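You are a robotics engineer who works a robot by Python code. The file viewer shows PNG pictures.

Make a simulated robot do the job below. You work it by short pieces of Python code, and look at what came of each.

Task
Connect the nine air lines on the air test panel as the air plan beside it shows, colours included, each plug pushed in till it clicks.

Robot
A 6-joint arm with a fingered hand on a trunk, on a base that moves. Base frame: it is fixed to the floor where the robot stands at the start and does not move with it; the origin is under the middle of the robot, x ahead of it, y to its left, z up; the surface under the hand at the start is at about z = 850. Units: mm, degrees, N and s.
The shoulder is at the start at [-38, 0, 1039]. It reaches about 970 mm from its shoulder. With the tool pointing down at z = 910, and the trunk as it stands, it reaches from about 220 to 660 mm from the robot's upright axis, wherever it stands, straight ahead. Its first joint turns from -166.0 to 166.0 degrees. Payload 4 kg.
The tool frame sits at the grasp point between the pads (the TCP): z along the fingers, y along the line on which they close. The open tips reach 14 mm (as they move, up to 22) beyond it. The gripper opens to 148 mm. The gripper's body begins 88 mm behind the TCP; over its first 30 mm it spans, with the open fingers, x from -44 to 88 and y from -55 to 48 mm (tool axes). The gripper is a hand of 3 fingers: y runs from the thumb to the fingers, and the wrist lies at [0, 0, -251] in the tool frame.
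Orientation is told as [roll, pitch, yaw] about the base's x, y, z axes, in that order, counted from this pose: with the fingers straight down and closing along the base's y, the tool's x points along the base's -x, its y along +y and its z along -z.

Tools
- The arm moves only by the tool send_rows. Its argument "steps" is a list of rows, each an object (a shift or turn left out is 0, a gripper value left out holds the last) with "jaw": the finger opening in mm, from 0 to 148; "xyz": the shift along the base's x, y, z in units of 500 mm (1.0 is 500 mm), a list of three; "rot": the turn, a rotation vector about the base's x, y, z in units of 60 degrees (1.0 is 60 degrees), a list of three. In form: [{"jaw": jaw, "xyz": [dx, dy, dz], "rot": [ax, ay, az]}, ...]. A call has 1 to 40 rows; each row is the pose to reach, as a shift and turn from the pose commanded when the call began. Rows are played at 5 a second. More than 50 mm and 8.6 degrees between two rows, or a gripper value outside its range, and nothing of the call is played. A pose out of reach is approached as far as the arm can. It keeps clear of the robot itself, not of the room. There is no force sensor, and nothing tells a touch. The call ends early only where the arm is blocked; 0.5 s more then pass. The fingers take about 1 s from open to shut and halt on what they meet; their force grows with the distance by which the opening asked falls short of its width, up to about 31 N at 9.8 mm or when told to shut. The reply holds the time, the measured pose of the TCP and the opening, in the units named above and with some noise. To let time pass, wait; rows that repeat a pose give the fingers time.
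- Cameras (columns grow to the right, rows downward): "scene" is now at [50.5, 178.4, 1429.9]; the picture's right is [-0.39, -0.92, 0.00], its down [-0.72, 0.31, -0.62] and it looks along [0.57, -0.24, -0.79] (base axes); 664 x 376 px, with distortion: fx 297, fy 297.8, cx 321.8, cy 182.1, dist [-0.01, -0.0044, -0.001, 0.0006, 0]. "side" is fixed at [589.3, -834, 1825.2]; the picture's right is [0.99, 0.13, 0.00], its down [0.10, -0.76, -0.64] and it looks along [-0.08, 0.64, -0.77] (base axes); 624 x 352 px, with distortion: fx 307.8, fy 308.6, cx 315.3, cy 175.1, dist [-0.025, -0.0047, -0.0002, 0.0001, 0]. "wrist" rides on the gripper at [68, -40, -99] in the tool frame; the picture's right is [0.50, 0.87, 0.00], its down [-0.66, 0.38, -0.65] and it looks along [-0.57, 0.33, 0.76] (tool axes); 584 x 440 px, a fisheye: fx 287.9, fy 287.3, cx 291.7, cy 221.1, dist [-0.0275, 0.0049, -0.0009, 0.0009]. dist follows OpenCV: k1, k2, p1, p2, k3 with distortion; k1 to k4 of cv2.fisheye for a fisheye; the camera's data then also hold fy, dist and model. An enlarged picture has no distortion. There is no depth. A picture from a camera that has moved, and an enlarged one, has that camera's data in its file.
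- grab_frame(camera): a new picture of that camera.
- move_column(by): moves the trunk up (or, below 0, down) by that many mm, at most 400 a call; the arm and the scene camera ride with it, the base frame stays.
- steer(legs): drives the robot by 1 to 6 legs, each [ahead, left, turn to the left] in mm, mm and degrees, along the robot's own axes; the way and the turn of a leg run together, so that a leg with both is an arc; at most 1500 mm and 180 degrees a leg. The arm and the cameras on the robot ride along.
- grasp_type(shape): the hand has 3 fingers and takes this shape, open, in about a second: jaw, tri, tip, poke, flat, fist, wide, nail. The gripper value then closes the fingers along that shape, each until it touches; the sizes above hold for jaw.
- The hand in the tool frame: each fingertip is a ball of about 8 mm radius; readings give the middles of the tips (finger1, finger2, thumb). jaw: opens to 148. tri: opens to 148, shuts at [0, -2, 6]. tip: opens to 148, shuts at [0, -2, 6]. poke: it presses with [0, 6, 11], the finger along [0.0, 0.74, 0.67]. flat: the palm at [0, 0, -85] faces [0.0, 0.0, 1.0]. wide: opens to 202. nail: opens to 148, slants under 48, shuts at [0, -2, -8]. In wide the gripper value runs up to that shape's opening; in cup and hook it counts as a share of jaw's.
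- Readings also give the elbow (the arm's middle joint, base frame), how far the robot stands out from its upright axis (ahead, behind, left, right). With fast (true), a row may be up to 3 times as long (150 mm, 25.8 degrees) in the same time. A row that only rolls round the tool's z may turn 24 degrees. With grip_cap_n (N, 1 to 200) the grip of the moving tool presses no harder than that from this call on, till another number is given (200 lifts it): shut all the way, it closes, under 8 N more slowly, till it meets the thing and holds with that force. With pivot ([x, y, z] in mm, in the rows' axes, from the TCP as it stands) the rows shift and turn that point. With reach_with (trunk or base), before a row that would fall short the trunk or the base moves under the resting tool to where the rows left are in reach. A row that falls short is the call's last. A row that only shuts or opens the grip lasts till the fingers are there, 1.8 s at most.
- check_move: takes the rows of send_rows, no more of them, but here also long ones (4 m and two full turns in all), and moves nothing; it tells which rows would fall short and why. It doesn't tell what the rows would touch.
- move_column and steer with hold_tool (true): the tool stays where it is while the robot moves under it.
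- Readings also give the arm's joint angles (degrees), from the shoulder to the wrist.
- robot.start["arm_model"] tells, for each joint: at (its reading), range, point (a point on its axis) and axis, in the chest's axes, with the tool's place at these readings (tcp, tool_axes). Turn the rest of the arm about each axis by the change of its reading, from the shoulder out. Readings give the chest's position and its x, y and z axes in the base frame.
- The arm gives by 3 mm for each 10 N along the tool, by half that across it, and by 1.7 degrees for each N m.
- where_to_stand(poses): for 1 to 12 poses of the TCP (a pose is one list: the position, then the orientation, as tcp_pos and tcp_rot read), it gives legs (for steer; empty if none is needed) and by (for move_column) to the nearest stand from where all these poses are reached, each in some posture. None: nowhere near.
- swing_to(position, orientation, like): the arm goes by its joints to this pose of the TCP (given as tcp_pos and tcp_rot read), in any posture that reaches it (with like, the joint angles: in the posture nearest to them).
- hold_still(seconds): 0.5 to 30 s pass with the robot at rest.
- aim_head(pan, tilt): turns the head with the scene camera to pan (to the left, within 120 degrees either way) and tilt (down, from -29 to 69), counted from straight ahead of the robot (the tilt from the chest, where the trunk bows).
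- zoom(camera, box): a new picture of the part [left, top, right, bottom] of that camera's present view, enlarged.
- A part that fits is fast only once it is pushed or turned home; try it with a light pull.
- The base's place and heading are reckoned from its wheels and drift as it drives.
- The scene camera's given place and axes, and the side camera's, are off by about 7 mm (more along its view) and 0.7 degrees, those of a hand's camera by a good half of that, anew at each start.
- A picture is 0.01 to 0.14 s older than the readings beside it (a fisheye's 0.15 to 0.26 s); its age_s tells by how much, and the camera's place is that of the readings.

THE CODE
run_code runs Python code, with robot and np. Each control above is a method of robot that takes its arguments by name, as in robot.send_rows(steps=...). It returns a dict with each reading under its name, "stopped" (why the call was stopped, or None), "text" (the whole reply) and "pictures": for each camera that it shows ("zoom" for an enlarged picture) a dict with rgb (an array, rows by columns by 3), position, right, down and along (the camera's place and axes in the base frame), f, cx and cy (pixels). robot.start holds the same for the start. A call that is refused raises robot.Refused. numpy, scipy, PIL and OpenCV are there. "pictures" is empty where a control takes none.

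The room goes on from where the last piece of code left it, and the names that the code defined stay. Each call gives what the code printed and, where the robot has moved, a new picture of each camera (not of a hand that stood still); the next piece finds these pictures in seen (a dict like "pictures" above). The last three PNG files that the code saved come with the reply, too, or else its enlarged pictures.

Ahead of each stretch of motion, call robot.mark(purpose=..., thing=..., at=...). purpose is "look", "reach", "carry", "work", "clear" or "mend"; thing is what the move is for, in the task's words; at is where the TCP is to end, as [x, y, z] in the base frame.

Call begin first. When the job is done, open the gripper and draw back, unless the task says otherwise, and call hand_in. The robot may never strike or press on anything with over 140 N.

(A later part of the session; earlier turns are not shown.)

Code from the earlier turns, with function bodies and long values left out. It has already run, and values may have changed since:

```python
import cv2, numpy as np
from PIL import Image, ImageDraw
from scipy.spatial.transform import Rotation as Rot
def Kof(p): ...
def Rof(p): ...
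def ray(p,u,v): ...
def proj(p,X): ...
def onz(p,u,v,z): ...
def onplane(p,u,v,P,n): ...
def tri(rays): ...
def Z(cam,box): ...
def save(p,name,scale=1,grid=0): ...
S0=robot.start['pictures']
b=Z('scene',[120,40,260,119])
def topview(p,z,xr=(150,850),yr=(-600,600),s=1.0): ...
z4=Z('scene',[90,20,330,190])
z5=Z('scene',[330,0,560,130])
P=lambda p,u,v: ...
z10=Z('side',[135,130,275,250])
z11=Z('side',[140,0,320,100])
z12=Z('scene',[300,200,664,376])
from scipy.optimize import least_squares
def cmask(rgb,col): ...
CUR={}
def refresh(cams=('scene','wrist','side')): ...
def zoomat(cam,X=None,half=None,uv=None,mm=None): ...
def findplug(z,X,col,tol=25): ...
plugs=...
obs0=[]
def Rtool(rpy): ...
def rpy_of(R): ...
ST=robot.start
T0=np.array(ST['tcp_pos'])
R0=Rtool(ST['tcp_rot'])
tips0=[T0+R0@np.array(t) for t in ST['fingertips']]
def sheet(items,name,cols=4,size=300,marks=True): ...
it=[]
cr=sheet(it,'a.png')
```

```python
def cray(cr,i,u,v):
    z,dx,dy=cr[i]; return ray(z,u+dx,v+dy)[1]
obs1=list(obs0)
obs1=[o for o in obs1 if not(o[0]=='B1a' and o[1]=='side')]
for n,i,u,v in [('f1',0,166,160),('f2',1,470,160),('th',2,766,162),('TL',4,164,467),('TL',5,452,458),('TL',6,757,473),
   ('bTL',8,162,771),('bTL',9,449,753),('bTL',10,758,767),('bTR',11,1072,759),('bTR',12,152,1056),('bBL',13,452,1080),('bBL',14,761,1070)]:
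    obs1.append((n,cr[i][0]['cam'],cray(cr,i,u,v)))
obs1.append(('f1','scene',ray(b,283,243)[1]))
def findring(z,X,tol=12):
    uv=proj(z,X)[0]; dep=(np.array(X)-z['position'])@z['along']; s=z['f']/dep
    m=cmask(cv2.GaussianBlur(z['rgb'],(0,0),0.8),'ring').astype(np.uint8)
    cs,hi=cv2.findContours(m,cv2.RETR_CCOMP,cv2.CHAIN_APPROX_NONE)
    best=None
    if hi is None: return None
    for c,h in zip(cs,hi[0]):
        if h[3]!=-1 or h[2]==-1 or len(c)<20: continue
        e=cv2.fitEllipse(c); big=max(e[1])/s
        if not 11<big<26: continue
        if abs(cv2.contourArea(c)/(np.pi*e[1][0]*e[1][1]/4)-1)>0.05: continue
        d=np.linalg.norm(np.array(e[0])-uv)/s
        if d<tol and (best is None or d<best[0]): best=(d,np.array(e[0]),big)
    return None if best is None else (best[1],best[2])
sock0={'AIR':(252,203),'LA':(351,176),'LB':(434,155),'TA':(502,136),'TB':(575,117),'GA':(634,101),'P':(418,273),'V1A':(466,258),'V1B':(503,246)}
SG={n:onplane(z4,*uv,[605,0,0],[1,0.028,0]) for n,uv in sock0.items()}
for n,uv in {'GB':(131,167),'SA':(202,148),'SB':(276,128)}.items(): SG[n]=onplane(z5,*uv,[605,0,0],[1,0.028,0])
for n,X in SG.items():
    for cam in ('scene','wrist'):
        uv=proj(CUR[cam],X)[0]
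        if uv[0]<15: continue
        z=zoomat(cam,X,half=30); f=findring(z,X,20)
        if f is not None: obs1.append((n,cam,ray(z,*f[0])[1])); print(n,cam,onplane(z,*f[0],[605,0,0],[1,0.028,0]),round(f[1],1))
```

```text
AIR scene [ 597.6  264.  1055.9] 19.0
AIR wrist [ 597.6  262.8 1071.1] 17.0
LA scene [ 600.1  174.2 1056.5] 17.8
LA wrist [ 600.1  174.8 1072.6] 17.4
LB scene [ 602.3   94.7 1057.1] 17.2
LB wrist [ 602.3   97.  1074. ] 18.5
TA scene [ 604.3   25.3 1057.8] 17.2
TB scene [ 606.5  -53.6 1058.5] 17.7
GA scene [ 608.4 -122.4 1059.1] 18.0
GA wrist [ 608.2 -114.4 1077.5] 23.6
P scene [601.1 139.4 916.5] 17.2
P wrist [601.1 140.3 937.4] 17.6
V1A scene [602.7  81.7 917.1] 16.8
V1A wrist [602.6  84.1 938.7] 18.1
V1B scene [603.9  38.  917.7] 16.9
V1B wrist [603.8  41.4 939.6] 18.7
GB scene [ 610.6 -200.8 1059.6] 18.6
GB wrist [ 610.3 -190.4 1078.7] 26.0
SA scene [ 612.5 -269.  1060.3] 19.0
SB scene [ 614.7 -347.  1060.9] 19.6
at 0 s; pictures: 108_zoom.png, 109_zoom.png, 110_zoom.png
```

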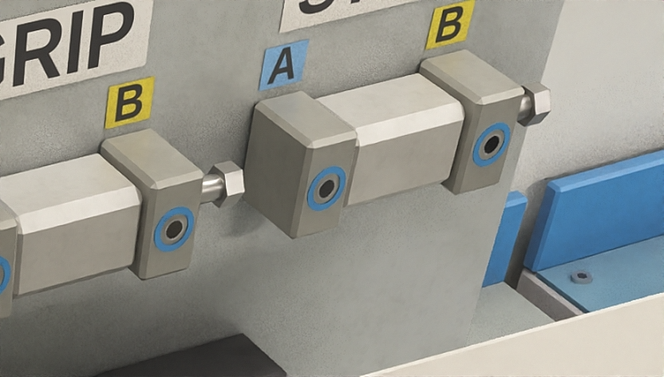

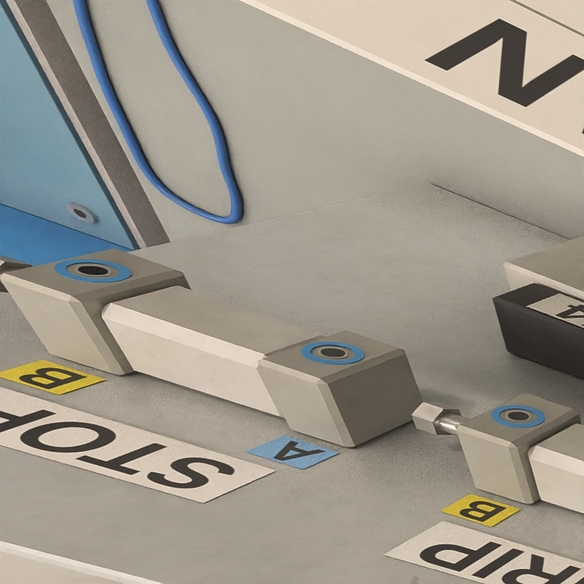

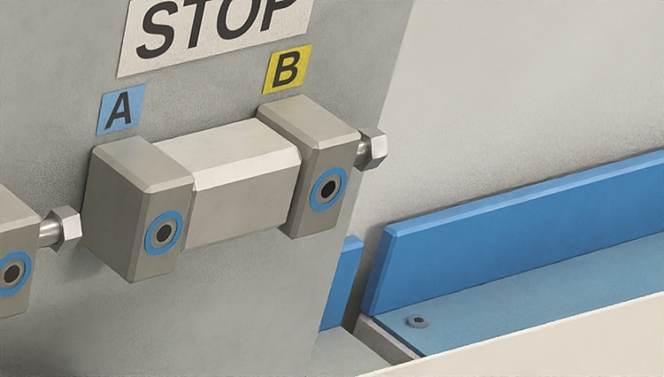

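```python
cams=['scene','wrist','side']; names=sorted(set(o[0] for o in obs1))
init={}
for n in names:
    if n in plugs: init[n]=[plugs[n][0],plugs[n][1],855]
    elif n in SG: init[n]=SG[n]
init.update({'f1':tips0[0],'f2':tips0[1],'th':tips0[2],'TL':[650,318,1169],'bTL':[424,62,1128],'bTR':[425,-335,1128],'bBL':[315,58,850]})
CP={c:np.array(CUR[c]['position']) for c in cams}
def unpack(x):
    E={c:x[6*i:6*i+6] for i,c in enumerate(cams)}
    P={n:x[18+3*i:21+3*i] for i,n in enumerate(names)}
    return E,P,x[-5:]
def res(x):
    E,P,(zt,xs,k,z1_,z2_)=unpack(x); r=[]
    for n,c,d in obs1:
        dd=Rot.from_rotvec(np.radians(E[c][3:])).apply(d); v=P[n]-CP[c]-E[c][:3]
        r+=list(np.cross(dd,v/np.linalg.norm(v))/(0.004 if n in('f1','f2','th') else 0.001))
    for c in cams:
        s=0.55 if c=='wrist' else 1
        r+=list(E[c][:3]/(4.5*s))+list(E[c][3:]/(0.45*s+(0.1 if c=='wrist' else 0)))
    for i,n in enumerate(('f1','f2','th')): r+=list((P[n]-tips0[i])/1.5)
    for n in names:
        if n in plugs: r.append((P[n][2]-zt-7)/0.3)
        if n in SG: r+= [(P[n][0]+k*P[n][1]-xs)/0.5,(P[n][2]-(z1_ if n in('P','V1A','V1B') else z2_))/0.3]
    r+=[(P['bBL'][2]-zt)/0.5,(P['bTL'][2]-P['bTR'][2])/0.5,(zt-850)/8]
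    return np.array(r)
x0=np.r_[np.zeros(18),np.concatenate([np.array(init[n],float) for n in names]),850,605,0.028,920,1060]
sol=least_squares(res,x0,loss='soft_l1'); E0,P0,g=unpack(sol.x)
with np.printoptions(precision=3): print(E0,g,sol.cost)
for n in names: print(n,P0[n])
def corr0(p,c):
    q=dict(p); Rr=Rot.from_rotvec(np.radians(E0[c][3:]))
    q['position']=p['position']+E0[c][:3]
    for k in('right','down','along'): q[k]=Rr.apply(p[k])
    return q
```

```text
{'scene': array([ 3.129, -2.944,  3.053, -0.235, -0.351, -0.16 ]), 'wrist': array([-2.727, -6.709, -0.23 , -0.047,  0.124, -0.163]), 'side': array([ 0.087,  1.985,  1.994, -0.03 ,  0.195,  0.39 ])} [ 850.429  612.565    0.043  923.471 1063.227] 20.40854778414789
AIR [ 601.4  257.7 1063.2]
B1a [321.2 171.6 857.4]
B1b [281.7 168.2 857.4]
B2a [395.3 451.1 857.5]
B2b [392.7 411.6 857.5]
B3a [563.7 147.2 857.4]
B3b [524.5 154.5 857.4]
B4a [ 503.4 -528.9  857.4]
B4b [ 503.6 -568.9  857.5]
GA [ 618.3 -131.3 1063.2]
GB [ 621.7 -211.5 1063.2]
LA [ 605.2  168.2 1063.2]
LB [ 608.7   88.6 1063.2]
P [606.8 132.8 923.5]
SA [ 624.8 -281.7 1063.2]
SB [ 628.3 -362.2 1063.2]
TA [ 611.8   18.6 1063.2]
TB [ 615.2  -61.3 1063.2]
TL [ 641.4  308.5 1176.1]
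V1A [609.3  75.  923.5]
V1B [611.2  31.  923.5]
Y1a [455.  130.8 857.5]
Y1b [416.6 120.9 857.5]
Y2a [554.1 243.4 857.4]
Y2b [520.8 265.5 857.4]
Y3a [ 304.3 -410.2  857.4]
Y3b [ 316.7 -448.3  857.4]
bBL [313.3  55.  850.4]
bTL [ 417.3   57.6 1135.7]
bTR [ 421.8 -342.1 1135.7]
f1 [ 239.4  193.9 1320.5]
f2 [ 381.8  193.1 1320.7]
th [ 310.4   69.7 1320.5]
at 0 s; pictures: none, as the robot has not moved
```

```python
AM=ST['arm_model']; JI=[0,1,3,4,5,6]
AP=np.array(AM['point'])[JI]; AA=np.array(AM['axis'])[JI]; AA/=np.linalg.norm(AA,axis=1)[:,None]
AT=np.array(AM['at'])[JI]; RG=np.array(AM['range'])[JI]
def chest_of(s): return np.array(s['chest position'],float),np.array(s['chest axes'],float).T
def rod(a,t):
    K=np.array([[0,-a[2],a[1]],[a[2],0,-a[0]],[-a[1],a[0],0]]); return np.eye(3)+np.sin(t)*K+(1-np.cos(t))*K@K
TAX=np.array(AM['tool_axes']).T
def fk(q,ch):
    R=ch[1].copy(); t=ch[0].copy(); pts=[];axs=[]
    for i in range(6):
        pts.append(R@AP[i]+t); axs.append(R@AA[i])
        Ri=rod(AA[i],np.radians(q[i]-AT[i])); t=t+R@(AP[i]-Ri@AP[i]); R=R@Ri
    return R@np.array(AM['tcp'])+t,R@TAX,np.array(pts),np.array(axs)
def ik(p,R,q0,ch,it=60):
    q=np.array(q0,float)
    for k in range(it):
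        t,Rc,pts,axs=fk(q,ch); e=np.r_[p-t,300*Rot.from_matrix(R@Rc.T).as_rotvec()]
        if np.linalg.norm(e)<0.05: break
        J=np.vstack([np.cross(axs,t-pts).T,300*axs.T])
        dq=np.degrees(J.T@np.linalg.solve(J@J.T+25*np.eye(6),e)); m=np.abs(dq).max()
        q=np.clip(q+dq*min(1,15/m),RG[:,0],RG[:,1])
    return q,np.linalg.norm(e)
ch0=chest_of(ST); q0=np.array(ST['joint angles'])[JI]
t,Rc,pts,axs=fk(q0,ch0); print(t,rpy_of(Rc));print(pts)
zc=corr0(z10,'side'); im=Image.fromarray(z10['rgb']).resize((1248,700)); d=ImageDraw.Draw(im)
for h,r,cx,col in [(-290,160,0,'red'),(-240,135,0,'yellow'),(-190,80,30,'blue')]:
    a_=np.linspace(0,2*np.pi,80); C=(ch0[1]@np.stack([cx+r*np.cos(a_),r*np.sin(a_),np.full(80,h)])).T+ch0[0]
    d.line([tuple(2*u) for u in proj(zc,C)],fill=col)
im.save('a.png')
sdc=corr0(CUR['side'],'side'); topview(sdc,850.4,xr=(100,900),yr=(-700,850),s=0.85).save('b.png')
```

```text
[ 310.5  152.4 1326.6] [ 0.  -0.1 -0. ]
[[ -68.2    0.3  874.2]
 [ -37.6    0.3 1038.9]
 [  43.6    8.3 1406.3]
 [ 121.3   47.1 1484.7]
 [ 309.8  152.4 1577.3]
 [ 310.   152.4 1507.3]]
at 0 s; pictures: a.png, b.png
```

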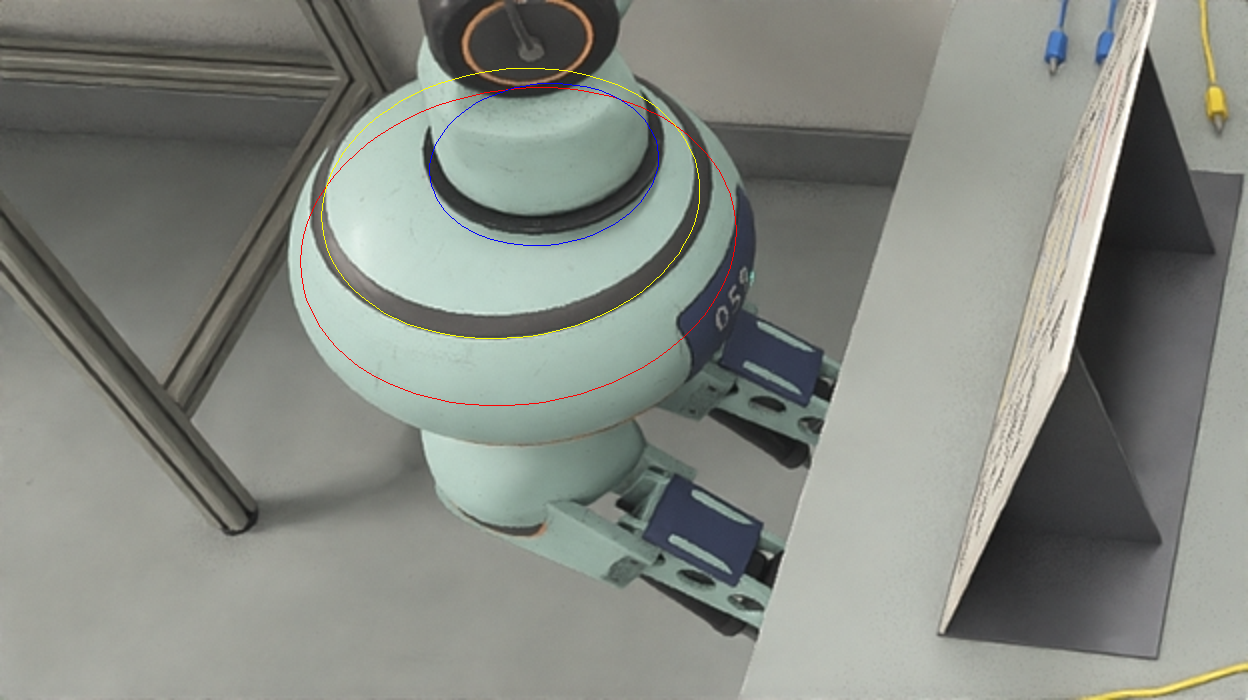

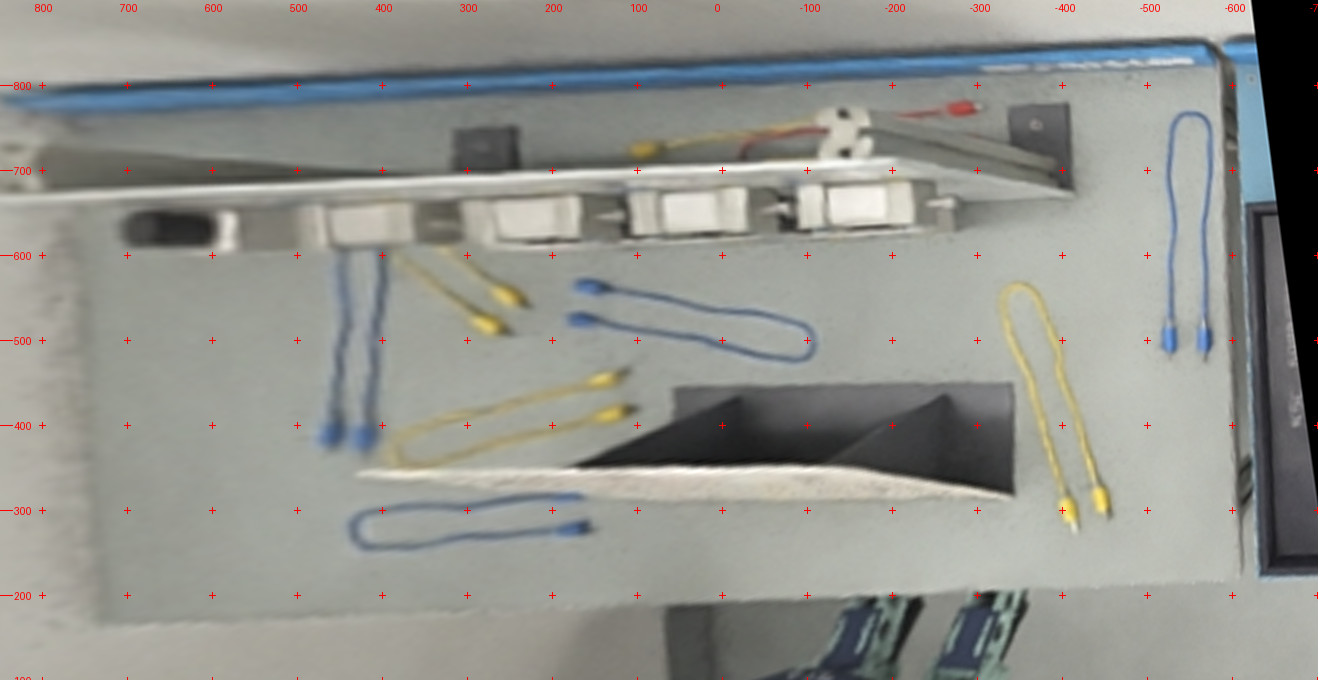

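```python
from scipy.spatial.transform import Slerp
def Rz(a): return Rot.from_euler('z',a,degrees=True).as_matrix()
def Ry(a): return Rot.from_euler('y',a,degrees=True).as_matrix()
def Rx(a): return Rot.from_euler('x',a,degrees=True).as_matrix()
def A(*v): return np.array(v,float)
ENV={'O':A(612.5,0,850.4),'psi':2.3}
def W(u,v,w): return ENV['O']+Rz(ENV['psi'])@A(u,v,w)
def toP(X): return (np.array(X)-ENV['O'])@Rz(ENV['psi'])
BOX={'table':([-424,-600,-30],[205,735,0]),'plate':([42,-425,0],[47,309,326]),'cyl':([0,-410,188],[42,190,240]),'reg':([0,235,110],[42,282,290]),
 'manif':([0,-300,48],[42,162,95]),'valves':([4,-290,95],[42,100,130]),'postL':([47,266,0],[85,304,326]),'postR':([47,-420,0],[85,-380,326]),
 'rail':([185,-1500,0],[205,740,40]),'wall':([207,-1500,-800],[300,900,1500]),'wallL':([-1500,740,-800],[300,900,1500]),'tray':([-410,-1200,-30],[30,-610,60])}
BOARD={'c':A(315.5,-145,850.4),'yaw':0.65,'on':True}
def dbox(P,lo,hi):
    d=np.maximum(np.array(lo)-P,P-np.array(hi)); return np.linalg.norm(np.maximum(d,0),axis=1)+np.minimum(d.max(1),0)
FA={'f1':30.,'f2':150.,'th':270.}
def spheres(q,ch,jaw):
    t,R,pts,axs=fk(q,ch); S=[]
    def cap(a,b,r,n,nm):
        for s in np.linspace(0,1,n): S.append((a+(b-a)*s,r,nm))
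    cap(pts[1],pts[2],58,6,'upper'); cap(pts[2],pts[4],FORE,12,'fore'); cap(pts[4],t-R[:,2]*130,48,5,'hand')
    for a in range(0,360,45): S.append((t+R@A(34*np.cos(np.radians(a)),34*np.sin(np.radians(a)),-97),13,'hand'))
    S.append((t+R@A(72,-42,-108),20,'cam'))
    r=8+jaw/2; rk=0.45*r+34
    for n,a in FA.items():
        e=A(np.cos(np.radians(a)),np.sin(np.radians(a)),0)
        cap(t+R@(e*36+A(0,0,-85)),t+R@(e*rk+A(0,0,-42)),10,3,'finger'); cap(t+R@(e*rk+A(0,0,-42)),t+R@(e*(r+0.25*(rk-r))+A(0,0,-10)),10,3,'finger')
        S.append((t+R@(e*r+A(0,0,6)),8,'tip'))
    return np.array([s[0] for s in S]),np.array([s[1] for s in S]),[s[2] for s in S]
FORE=45
def clear(q,ch,jaw):
    C,r,nm=spheres(q,ch,jaw); Pp=toP(C); out={}
    D={k:dbox(Pp,*b)-r for k,b in BOX.items()}
    if BOARD['on']:
        B=(C-BOARD['c'])@Rz(BOARD['yaw']); B2=B@Ry(20)
        D['board']=np.minimum(dbox(B2,[0,-200,0],[3,200,304]),dbox(B,[0,-200,0],[135,200,4]))-r
    for k,d in D.items():
        for g in set(nm):
            out[(g,k)]=min(dd for dd,n in zip(d,nm) if n==g)
    return out
STATE={'p':A(310.6,151.8,1326.6),'R':Rtool([0,0,0]),'jaw':148.,'last':ST}
def path(wps,v=40,w=7,blend=0.35,p0=None,R0=None,j0=None,ease=True):
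    P=[STATE['p'] if p0 is None else p0]; Rs=[STATE['R'] if R0 is None else R0]; J=[STATE['jaw'] if j0 is None else j0]; V=[]
    for wp in wps:
        P.append(P[-1] if wp[0] is None else np.array(wp[0],float)); Rs.append(Rs[-1] if len(wp)<2 or wp[1] is None else wp[1])
        J.append(J[-1] if len(wp)<3 or wp[2] is None else wp[2]); V.append(v if len(wp)<4 else wp[3])
    n=len(P)-1; P=np.array(P); sl=Slerp(np.arange(n+1),Rot.from_matrix(Rs))
    L=np.linalg.norm(np.diff(P,axis=0),axis=1)
    s=np.linspace(0,n,300*n+1); X=np.stack([np.interp(s,np.arange(n+1),P[:,k]) for k in range(3)],1)
    for i in range(1,n):
        if min(L[i-1],L[i])<1e-6: continue
        d=blend*min(L[i-1],L[i]); a,b=d/L[i-1],d/L[i]
        m=(s>=i-a)&(s<=i+b); u=np.where(s[m]<i,0.5*(s[m]-i+a)/a,0.5+0.5*(s[m]-i)/b)[:,None]
        X[m]=(1-u)**2*(P[i]+(P[i-1]-P[i])*a)+2*u*(1-u)*P[i]+u*u*(P[i]+(P[i+1]-P[i])*b)
    RR=sl(s); Jw=np.interp(s,np.arange(n+1),J); Vs=np.array(V)[np.minimum((0.5*(s[1:]+s[:-1])).astype(int),n-1)]
    c=np.maximum.reduce([np.linalg.norm(np.diff(X,axis=0),axis=1)/Vs,np.degrees((RR[1:]*RR[:-1].inv()).magnitude())/w,np.abs(np.diff(Jw))/30])+1e-9
    c=np.r_[0,np.cumsum(c)]; T=c[-1]
    N=max(1,int(np.ceil(T+(1.0 if ease and T>1.5 else 0)-1e-3)))
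    inc=np.ones(N)
    if ease and N>=3: inc[0]=inc[-1]=0.5
    tt=np.cumsum(inc)/inc.sum()*T; si=np.interp(tt,c,s); si[-1]=n
    return [(np.array([np.interp(x,s,X[:,k]) for k in range(3)]),sl([min(x,n)]).as_matrix()[0],float(np.interp(x,s,Jw))) for x in si]
def sim(rows,ch=None,q=None,show=True,thr=25):
    ch=chest_of(STATE['last']) if ch is None else ch; q=np.array(STATE['last']['joint angles'])[JI] if q is None else q
    best={};worst=0;dq=0;lim=1e9;w5=1e9
    for i,(p,R,j) in enumerate(rows):
        qn,e=ik(p,R,q,ch); worst=max(worst,e); dq=max(dq,np.abs(qn-q).max()); q=qn
        lim=min(lim,np.minimum(q-RG[:,0],RG[:,1]-q).min()); w5=min(w5,abs(q[4]))
        for k,d in clear(q,ch,j).items():
            if k not in best or d<best[k][0]: best[k]=(d,i)
    low=sorted([(round(v[0]),k[0]+'-'+k[1],v[1]) for k,v in best.items() if v[0]<thr])
    if show: print(len(rows),'rows; ik err %.1f max dq %.0f limit margin %.0f min|q5| %.0f'%(worst,dq,lim,w5),'q',q,low[:8])
    return dict(q=q,err=worst,dq=dq,lim=lim,w5=w5,low=low)
def steps_of(rows):
    return [{'xyz':((p-STATE['p'])/500).tolist(),'rot':(np.degrees(Rot.from_matrix(R@STATE['R'].T).as_rotvec())/60).tolist(),'jaw':float(np.clip(j,0,148))} for p,R,j in rows]
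def report(r):
    STATE['last']=r; Rm=Rtool(r['tcp_rot'])
    print('t',r['t'],'stopped',r['stopped'],'tcp',r['tcp_pos'],r['tcp_rot'],'err',np.array(r['tcp_pos'])-STATE['p'],np.degrees(Rot.from_matrix(Rm@STATE['R'].T).as_rotvec()),'open',r['opening'])
def run(rows,**kw):
    while rows:
        n=len(rows) if len(rows)<=40 else min(40,(len(rows)+1)//2)
        for k in range(n):
            if np.degrees(Rot.from_matrix(rows[k][1]@STATE['R'].T).magnitude())>170: n=k;break
        part,rows=rows[:n],rows[n:]
        r=robot.send_rows(steps=steps_of(part),**kw)
        if r['stopped']:
            print(r['text']); STATE.update(p=np.array(r['tcp_pos']),R=Rtool(r['tcp_rot']),jaw=part[-1][2]); report(r); raise RuntimeError('stopped')
        STATE.update(p=part[-1][0],R=part[-1][1],jaw=part[-1][2])
    report(r); return r
Rg=Rz(0.65)@Rtool([0,0,-90]); topc=A(419.5,-142,1135.7)
rows=path([(topc+A(-20,60,120),None,100),(topc+A(0,0,45),Rg,50)])
rows=path([(topc+A(-8,30,110),Rtool([0,0,-75]),70),(topc+A(-3,0,45),Rg,50)])
sim(rows); print(robot.check_move(steps=steps_of(rows))['text'])
```

```text
14 rows; ik err 0.0 max dq 5 limit margin 3 min|q5| 90 q [ 20.8   4.5  75.3   3.7  90.3 -21.1] []
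every row is in reach
fingertips at the last pose, as now bent (base frame): [[456.0, -70.0, 1174.0], [458.0, -212.0, 1174.0], [334.0, -142.0, 1174.0]]
at 0 s; pictures: scene, wrist, side
```

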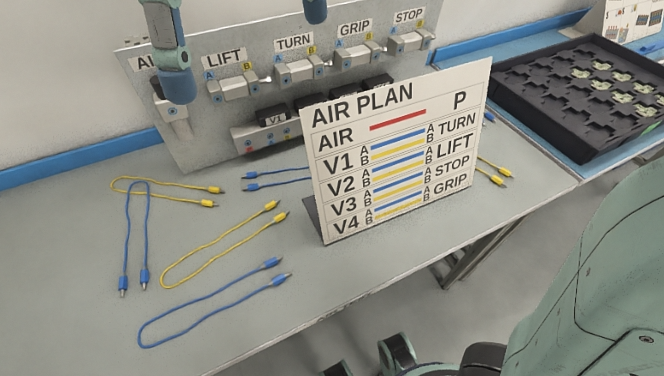

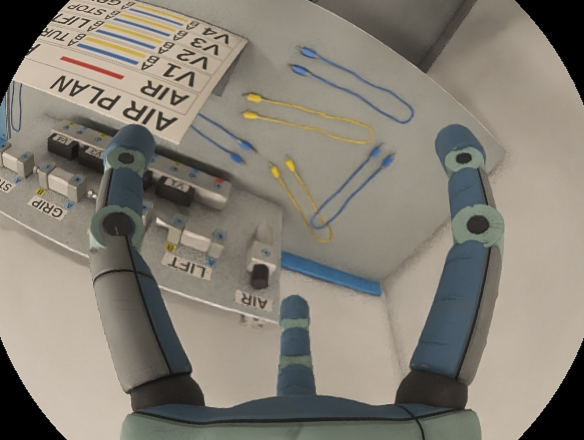

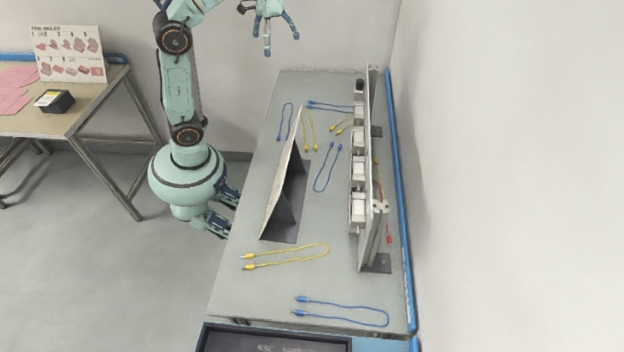

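```python
VIEWS=[]; STN=[0]
for c in cams:
    p=CUR[c]; VIEWS.append(dict(cam=c,stn=0,pos=np.array(p['position']),R=Rof(p),obs={n:Rof(p).T@d for n,cc,d in obs1 if cc==c and n not in('f1','f2','th')}))
robot.mark(purpose='reach',thing='air plan',at=[414,-142,1120])
r=run(rows); print(r['joint angles'],r['fingertips'],r['chest position'],r['stands out'])
```

```text
t 3.3 stopped None tcp [413.7, -142.5, 1182.0] [-0.1, 0.1, -89.7] err [-2.8 -0.5  1.3] [ 0.1  0.1 -0.3] open 49.5
[21.0, 4.4, 0.0, 75.5, 3.8, 90.5, -21.1] [[26.7, 16.7, 5.0], [-25.1, 14.6, 5.0], [-0.1, -30.7, 5.3]] [-67.2, 0.3, 1044.4] [465.0, 311.0, 355.0, 260.0]
at 3 s; pictures: scene, wrist, side
```

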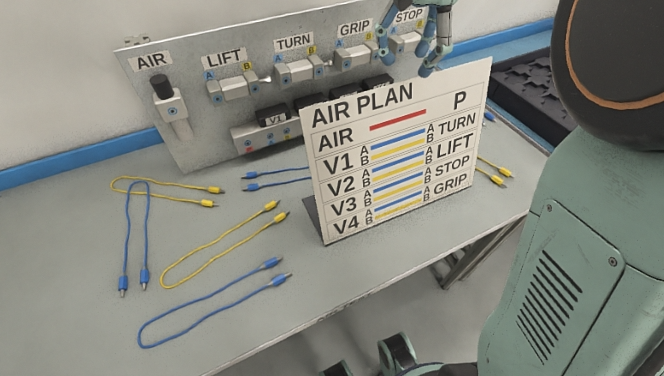

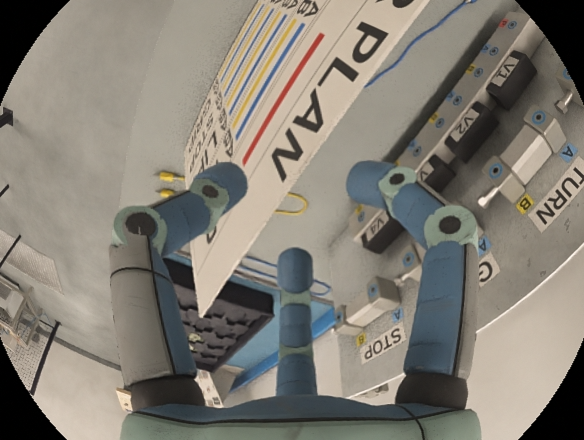

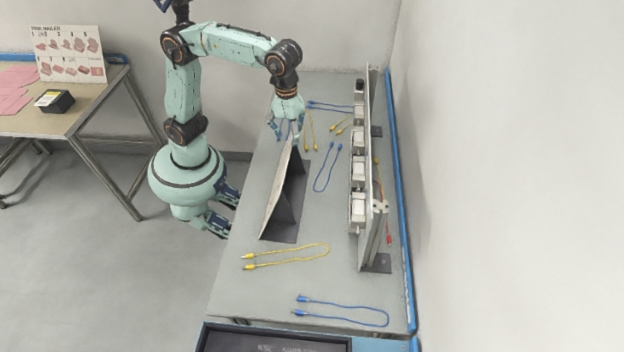

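```python
refresh()
za=Z('side',[215,15,335,150]); zb=Z('scene',[365,0,475,90]); zc=Z('wrist',[150,110,440,330])
r=robot.grab_frame(camera='wrist'); print(r.keys()); print(r.get('tcp_pos'))
save(za,'a.png',2); save(zb,'b.png',1.5); save(zc,'c.png',1.5)
print(za['f'])
```

```text
dict_keys(['stopped', 'text', 'taken', 'pictures'])
None
791.2
at 3 s; pictures: a.png, b.png, c.png
```

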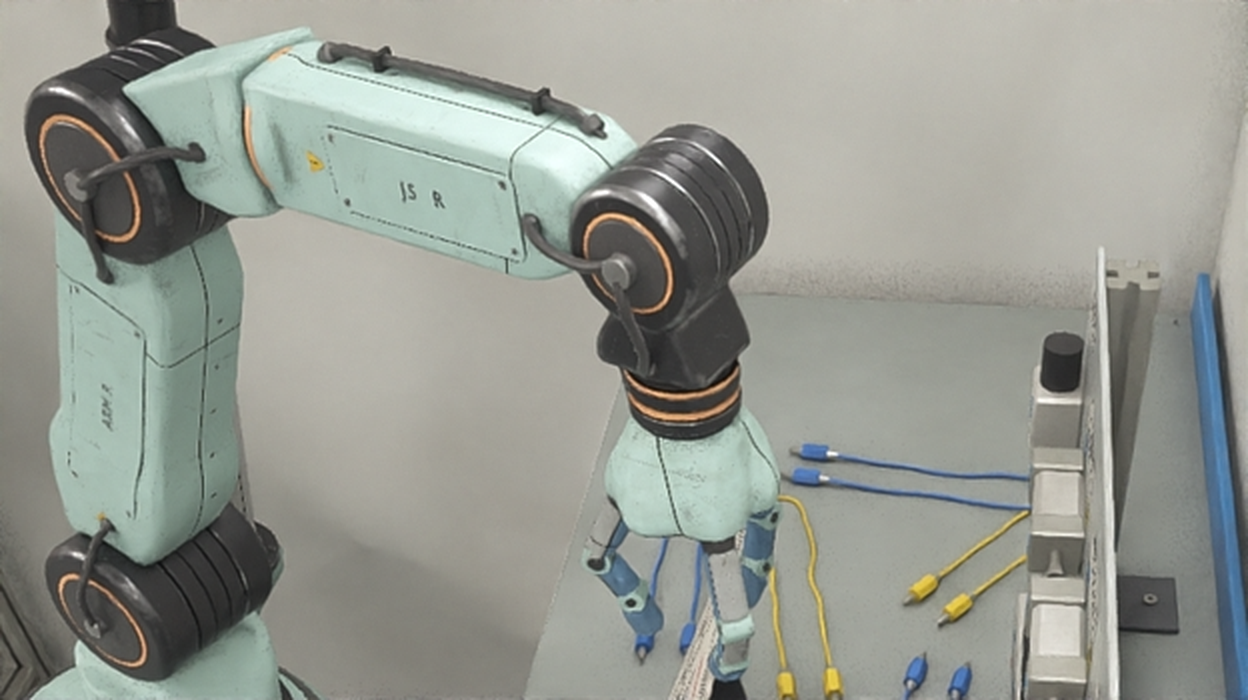

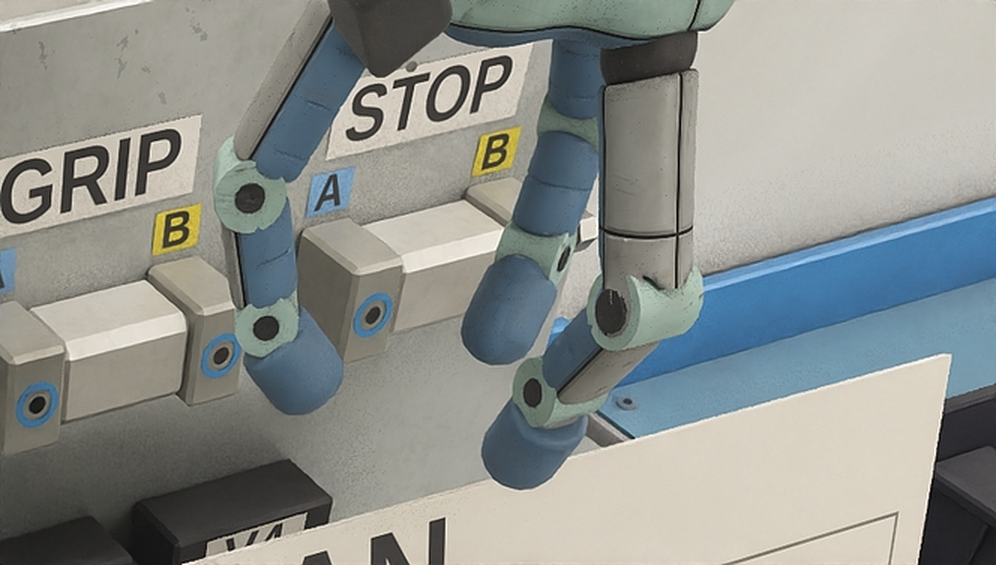

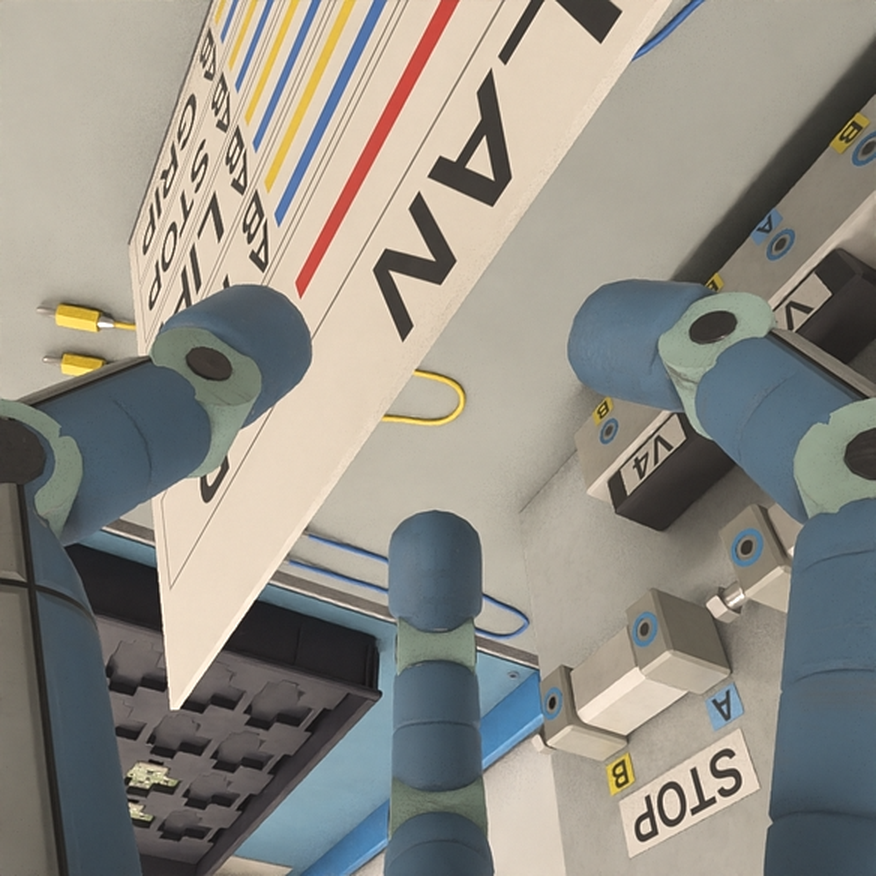

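```python
# panel-frame socket guesses
SV={n:toP(P0[n]) for n in SG}
for k,(a_,b_) in enumerate([('V2A','V2B'),('V3A','V3B'),('V4A','V4B')],1):
    SV[a_]=SV['V1A']-A(0,100*k,0); SV[b_]=SV['V1B']-A(0,100*k,0)
EM={c:np.r_[Rof(CUR[c] if c!='wrist' else S0['wrist']).T@E0[c][:3],Rof(CUR[c] if c!='wrist' else S0['wrist']).T@E0[c][3:]] for c in cams}
def corr(p,c=None):
    c=c or p['cam']; q=dict(p); R=Rof(p); R2=R@Rot.from_rotvec(np.radians(EM[c][3:])).as_matrix()
    q['position']=p['position']+R@EM[c][:3]; q['right'],q['down'],q['along']=R2.T; q['cam']=c; return q
def inview(cam,X,m=14):
    p=CUR[cam]; d=np.array(X)-p['position']
    if d@p['along']/np.linalg.norm(d)<0.45: return False
    uv=proj(p,X)[0]; H,W_=p['rgb'].shape[:2]
    return m<uv[0]<W_-m and m<uv[1]<H-m
def camdir(z,u,v): return Rof(z).T@ray(z,u,v)[1]
def ring_obs(cam,names_,tol=10):
    out={};ps=[]
    for n in names_:
        X=W(*SV[n])
        if not inview(cam,X): continue
        z=zoomat(cam,uv=proj(corr(CUR[cam],cam),X)[0],half=max(18,22*CUR[cam]['f']/np.linalg.norm(X-CUR[cam]['position']))); zc=corr(z); f=findring(zc,X,tol)
        if f is not None: out[n]=camdir(z,*f[0]); ps.append((np.array(z['position']),Rof(z)))
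    return out,ps
def meanpose(ps): return np.mean([p for p,R in ps],0),Rot.from_matrix([R for p,R in ps]).mean().as_matrix()
o,ps=ring_obs('wrist',list(SV),14)
print(np.std([p for p,R in ps],0)*10,'(pos sd x10)')
pos,R=meanpose(ps)
for n,d in o.items():
    pc=corr(dict(position=pos,right=R[:,0],down=R[:,1],along=R[:,2]),'wrist'); dd=Rof(pc)@d; nn=Rz(ENV['psi'])[:,0]
    print(n,toP(pc['position']+dd*((ENV['O']-pc['position'])@nn)/(dd@nn)),SV[n])
ov=o;ovp=(pos,R)
it=[(corr(zoomat('wrist',X,half=25)),X,l) for X,l in [(P0['bTR'],'bTR'),(P0['Y3a'],'Y3a'),(P0['Y3b'],'Y3b'),(topc+A(0,60,0),'edge')]]
cr=sheet(it,'a.png')
```

```text
[0. 0. 0.] (pos sd x10)
TB [  0.  -64.6 208.9] [  0.3 -61.3 212.8]
V1B [-0.  30.3 68.6] [-0.1 31.1 73.1]
GB [   0.  -217.8  206.7] [   0.7 -211.7  212.8]
SA [  -0.  -289.9  205.7] [   1.  -281.9  212.8]
SB [   0.  -372.9  204.4] [   1.3 -362.5  212.8]
V2A [ -0.  -26.3  67.4] [ -0.2 -24.9  73.1]
V2B [  0.  -70.9  66.5] [ -0.1 -68.9  73.1]
V3A [  -0.  -127.9   65.4] [  -0.2 -124.9   73.1]
V4B [  -0.  -275.7   62.4] [  -0.1 -268.9   73.1]
at 3 s; pictures: a.png
```

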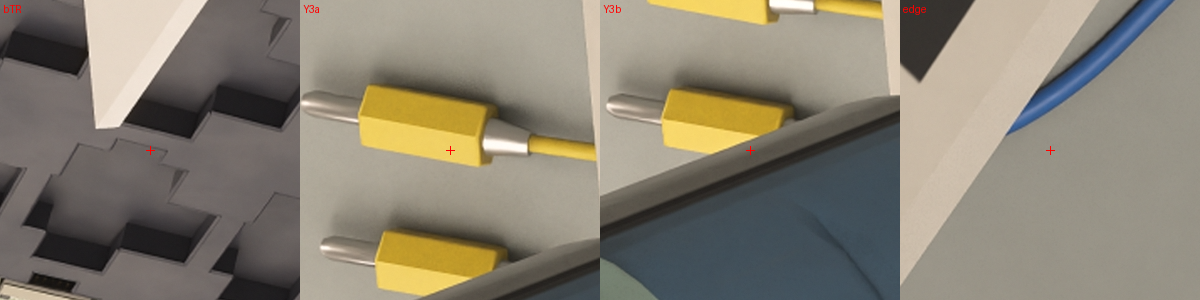

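```python
ov['bTR']=camdir(cr[0][0],108+cr[0][1],128+cr[0][2]); ov['Y3a']=camdir(cr[1][0],428+cr[1][1],126+cr[1][2])
VIEWS.append(dict(cam='wrist',stn=0,pos=ovp[0],R=ovp[1],obs=ov))
# fingertips seen by the scene and side cameras: (cam, view index, known point, dir)
KNOWN=[(c,cams.index(c),tips0[('f1','f2','th').index(n)],Rof(CUR[c]).T@d) for n,c,d in obs1 if n in('f1','f2','th')]
PT={n:toP(P0[n]) for n in names if n not in SG and n not in('f1','f2','th')}
ONTAB={n:7.0 for n in plugs}; ONTAB['bBL']=0.
STA={0:A(612.5,0,2.3)}; OZ=[850.4]
LOW=[n for n in SV if n[0] in 'VP']
def BA(verbose=True,maxviews=60):
    vs=VIEWS if len(VIEWS)<=maxviews else VIEWS[:4]+VIEWS[-(maxviews-4):]
    sn=list(SV); used=set(n for v in vs for n in v['obs']); pn=[n for n in PT if n in used]; st=sorted(set(v['stn'] for v in vs))
    x0=np.r_[np.concatenate([EM[c] for c in cams]),OZ[0],SV['P'][2],SV['LA'][2],[SV[n][1] for n in sn],np.concatenate([STA[s] for s in st]),np.concatenate([PT[n] for n in pn]),np.concatenate([v.get('e',np.zeros(6)) for v in vs])]
    i1=21+len(sn); i2=i1+3*len(st); i3=i2+3*len(pn); alln=sn+pn; idx={n:i for i,n in enumerate(alln)}
    low=np.array([n in LOW for n in sn])
    VI=np.concatenate([[k]*len(v['obs']) for k,v in enumerate(vs)]).astype(int); PI=np.array([idx[n] for v in vs for n in v['obs']]); D=np.array([d for v in vs for d in v['obs'].values()])
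    SGm=np.array([0.0006 if n in SV else 0.0015 for v in vs for n in v['obs']])
    CI=np.array([cams.index(v['cam']) for v in vs]); SI=np.array([st.index(v['stn']) for v in vs]); VP=np.array([v['pos'] for v in vs]); VR=np.array([v['R'] for v in vs])
    SE=np.array([[0.8]*3+[0.15]*3 if v['cam']=='wrist' else ([0.5]*3+[0.08]*3 if v['cam']=='scene' else [0.01]*6) for v in vs])
    ti=[idx[n] for n in pn if n in ONTAB]; th=np.array([ONTAB[n] for n in pn if n in ONTAB])
    def f(x):
        em=x[:18].reshape(3,6); e=x[i3:].reshape(-1,6); sta=x[i1:i2].reshape(-1,3)
        Pn=np.vstack([np.stack([np.zeros(len(sn)),x[21:i1],np.where(low,x[19],x[20])],1),x[i2:i3].reshape(-1,3)])
        tot=em[CI]+e; C=VP+np.einsum('nij,nj->ni',VR,tot[:,:3]); RR=VR@Rot.from_rotvec(np.radians(tot[:,3:])).as_matrix()
        s=sta[SI[VI]]; cs,si=np.cos(np.radians(s[:,2])),np.sin(np.radians(s[:,2])); p=Pn[PI]
        X=np.stack([s[:,0]+cs*p[:,0]-si*p[:,1],s[:,1]+si*p[:,0]+cs*p[:,1],x[18]+p[:,2]],1)
        v=X-C[VI]; v/=np.linalg.norm(v,axis=1)[:,None]
        r=[(np.cross(np.einsum('nij,nj->ni',RR[VI],D),v)/SGm[:,None]).ravel(),(e/SE).ravel()]
        r.append((em/np.array([[4.5,4.5,7,.45,.45,.45],[2.5,2.5,4,.27,.27,.27],[4.5,4.5,7,.45,.45,.45]])).ravel())
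        for c,k,Xk,d in KNOWN:
            v=Xk-C[k]; r.append(np.cross(RR[k]@d,v)/2.0)
        r.append((Pn[ti,2]-th)/0.4); r.append([(x[18]-850)/8,(Pn[idx['V1B'],1]-31)/0.01])
        g=lambda n:Pn[idx[n],1]
        r.append([(g('V%dA'%k)-g('V%dB'%k)-g('V1A')+g('V1B'))/0.3 for k in(2,3,4)]+[(g('V1A')-2*g('V2A')+g('V3A'))/0.3,(g('V2A')-2*g('V3A')+g('V4A'))/0.3])
        r.append(((sta-x0[i1:i2].reshape(-1,3))/A(60,60,6)).ravel())
        return np.concatenate(r)
    so=least_squares(f,x0,loss='soft_l1',f_scale=2,x_scale='jac',max_nfev=40); x=so.x
    for i,c in enumerate(cams): EM[c]=x[6*i:6*i+6]
    OZ[0]=x[18]
    for i,n in enumerate(sn): SV[n]=A(0,x[21+i],x[19] if low[i] else x[20])
    for i,s in enumerate(st): STA[s]=x[i1+3*i:i1+3*i+3]
    for i,n in enumerate(pn): PT[n]=x[i2+3*i:i2+3*i+3]
    for i,v in enumerate(vs): v['e']=x[i3+6*i:i3+6*i+6]
    s=STA[STN[0]]; ENV['O']=A(s[0],s[1],OZ[0]); ENV['psi']=s[2]
    if verbose:
        rr=np.linalg.norm(f(x)[:3*len(D)].reshape(-1,3),axis=1)
        with np.printoptions(precision=2):
            print('cost %.1f n %d worst'%(so.cost,len(D)),[(alln[PI[i]],int(VI[i]),round(float(rr[i]),1)) for i in np.argsort(-rr)[:3]],'wrist',EM['wrist'],'sta',s,'oz %.1f'%OZ[0],'rows %.1f %.1f'%(x[19],x[20]),'last e',vs[-1]['e'])
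BA(); print({n:round(float(v[1]),1) for n,v in SV.items()}); print(W(*PT['bTL']),W(*PT['bTR']),W(*PT['bBL']),W(*PT['TL']),PT['TL'])
```

```text
cost 19.9 n 75 worst [('TL', 2, 2.2), ('B3a', 2, 1.3), ('B3b', 2, 1.2)] wrist [-2.1  -5.16 -6.95 -0.13  0.01  0.  ] sta [610.08   1.17   2.22] oz 851.2 rows 74.1 213.8 last e [ 0.18 -0.09 -0.11 -0.12  0.08 -0.24]
{'AIR': 258.0, 'LA': 168.1, 'LB': 88.2, 'TA': 18.1, 'TB': -61.8, 'GA': -131.9, 'P': 133.0, 'V1A': 75.0, 'V1B': 31.0, 'GB': -212.0, 'SA': -282.1, 'SB': -362.3, 'V2A': -25.0, 'V2B': -69.0, 'V3A': -124.9, 'V3B': -169.0, 'V4A': -224.9, 'V4B': -269.0}
[ 415.2   58.1 1136.6] [ 419.1 -341.8 1136.7] [310.9  56.6 851.3] [ 640.9  309.9 1178. ] [ 42.7 307.3 326.7]
at 3 s; pictures: none, as the robot has not moved
```

```python
r=STATE['last']; t,Rc,_,_=fk(np.array(r['joint angles'])[JI],chest_of(r)); print('fk',t,rpy_of(Rc),'cmd',STATE['p'],CUR['wrist']['position']-Rtool(r['tcp_rot'])@A(68,-40,-99))
pre_scene=zoomat('scene',W(*PT['bTL']),half=30)
rows=path([(A(421,-142,1150),None,50),(A(420,-142,1128),None,46,15)],v=20)
r=run(rows); print(r['fingertips'])
refresh(); z=zoomat('wrist',uv=(295,215),half=110); save(z,'a.png',1.5)
```

```text
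fk [ 414.1 -142.6 1180.6] [ -0.2   0.1 -89.6] cmd [ 416.5 -142.  1180.7] [ 414.7 -141.9 1181.4]
t 4.7 stopped None tcp [418.8, -141.0, 1125.0] [-0.2, 0.1, -89.6] err [-1.2  1.  -3. ] [ 0.1  0.2 -0.2] open 44.8
[[25.9, 14.8, 6.5], [-26.1, 15.4, 5.9], [-0.2, -31.0, 5.6]]
at 5 s; pictures: scene, wrist, side, a.png
```

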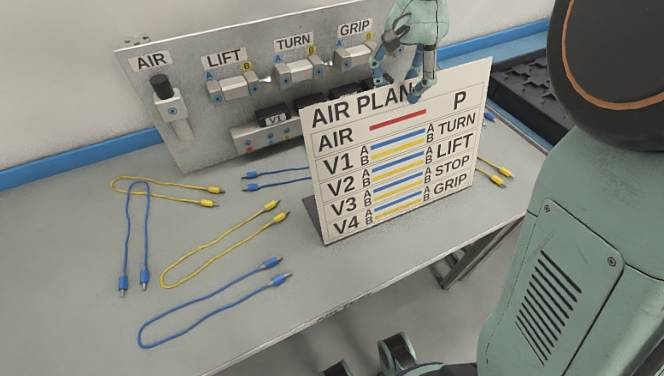

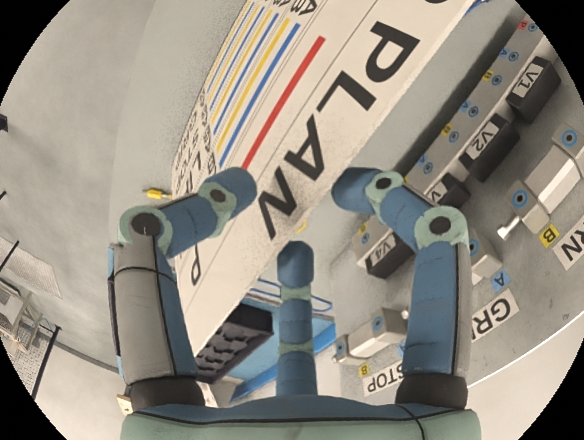

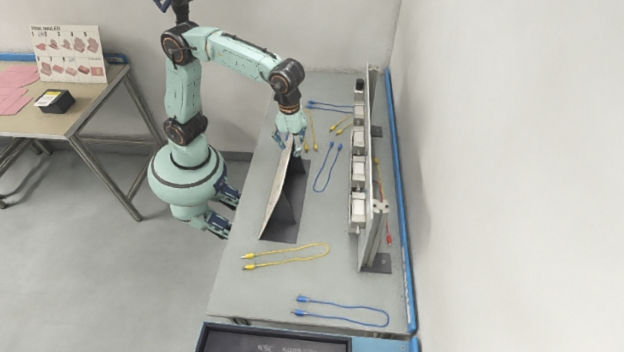

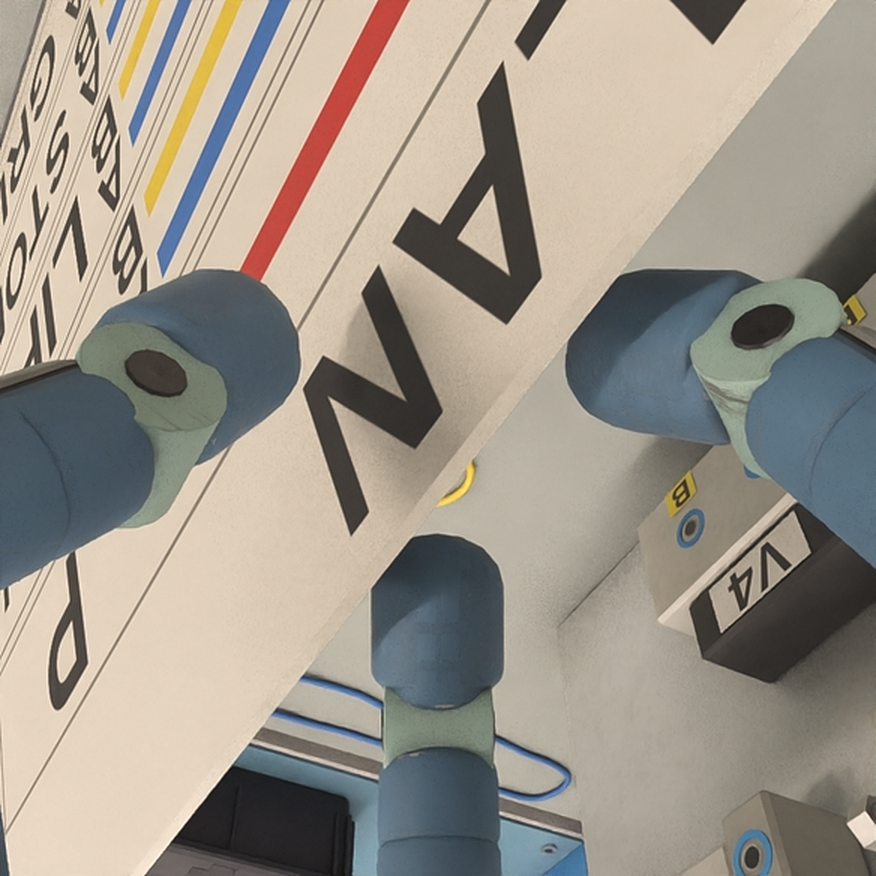

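```python
uvc=proj(corr(CUR['scene'],'scene'),W(*PT['bTL']))[0]
ref=zoomat('scene',uv=uvc,half=30)
robot.mark(purpose='reach',thing='air plan',at=[416,-142,1127])
r=run([(A(418,-142,1129),Rg,32),(A(416,-142,1129),Rg,20),(A(416,-142,1129),Rg,0)],grip_cap_n=15); print(r['fingertips'])
mid=zoomat('scene',uv=uvc,half=30)
robot.mark(purpose='carry',thing='air plan',at=[410,-142,1131])
r=run([(A(413,-142,1130),Rg,0),(A(410,-142,1131),Rg,0)]); print(r['fingertips'])
aft=zoomat('scene',uv=uvc,half=30)
Image.fromarray(np.hstack([x['rgb'][:,170:500] for x in (ref,mid,aft)])).save('a.png')
```

```text
t 6.7 stopped None tcp [414.4, -140.1, 1128.5] [-0.1, 0.1, -89.6] err [-1.6  1.9 -0.5] [ 0.1  0.1 -0.2] open 2.7
[[7.2, 5.2, 6.7], [-6.8, 5.0, 5.6], [0.1, -10.8, 5.5]]
t 8.1 stopped None tcp [408.5, -141.6, 1128.7] [-0.2, 0.1, -89.6] err [-1.5  0.4 -2.3] [ 0.1  0.2 -0.2] open 2.8
[[5.9, 4.3, 5.9], [-6.1, 4.8, 5.4], [0.2, -8.8, 5.7]]
at 8 s; pictures: scene, wrist, side, a.png
```

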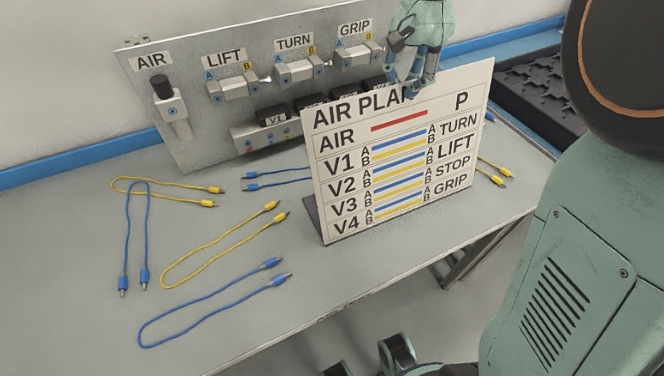

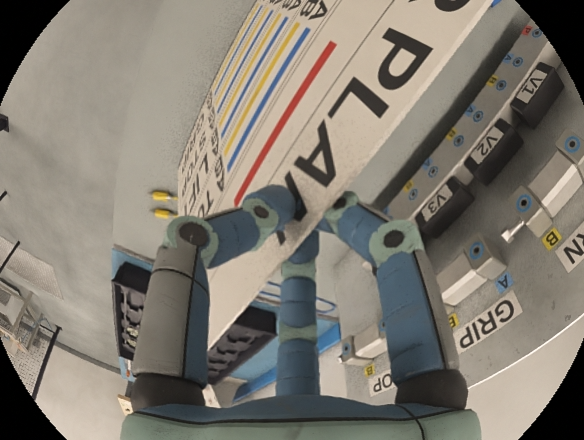

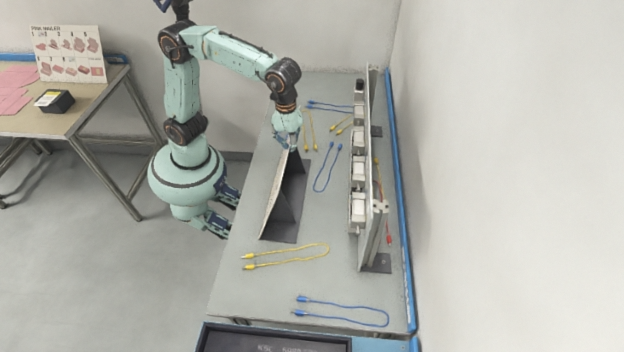

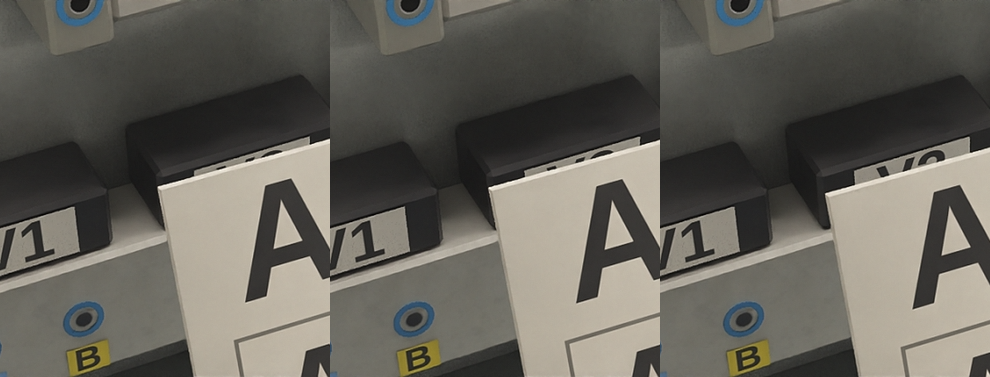

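```python
BOARD['on']=False
piv=A(313,-142,851.2); G0=A(416,-142,1129)
def tipped(a,lift=0): return (piv+Ry(-a)@(G0-piv)+A(0,0,lift),Ry(-a)@Rg,0)
rows=path([tipped(6,1),tipped(11,8),tipped(12,60)],v=14,w=3)
sim(rows)
robot.mark(purpose='carry',thing='air plan',at=rows[-1][0].tolist())
r=run(rows,grip_cap_n=26); print(r['fingertips'])
refresh(); z=Z('side',[230,100,350,260]); save(z,'a.png',1.5)
```

```text
9 rows; ik err 0.0 max dq 4 limit margin 35 min|q5| 72 q [ 28.6 -11.7  92.6  10.8  79.2 -29.4] []
t 10.8 stopped None tcp [355.3, -141.7, 1204.0] [12.0, -0.1, -89.4] err [-0.7  0.3 -0.3] [ 0. -0. -0.] open 2.9
[[6.2, 5.0, 5.1], [-4.2, 4.1, 5.6], [0.3, -7.6, 5.1]]
at 11 s; pictures: scene, wrist, side, a.png
```

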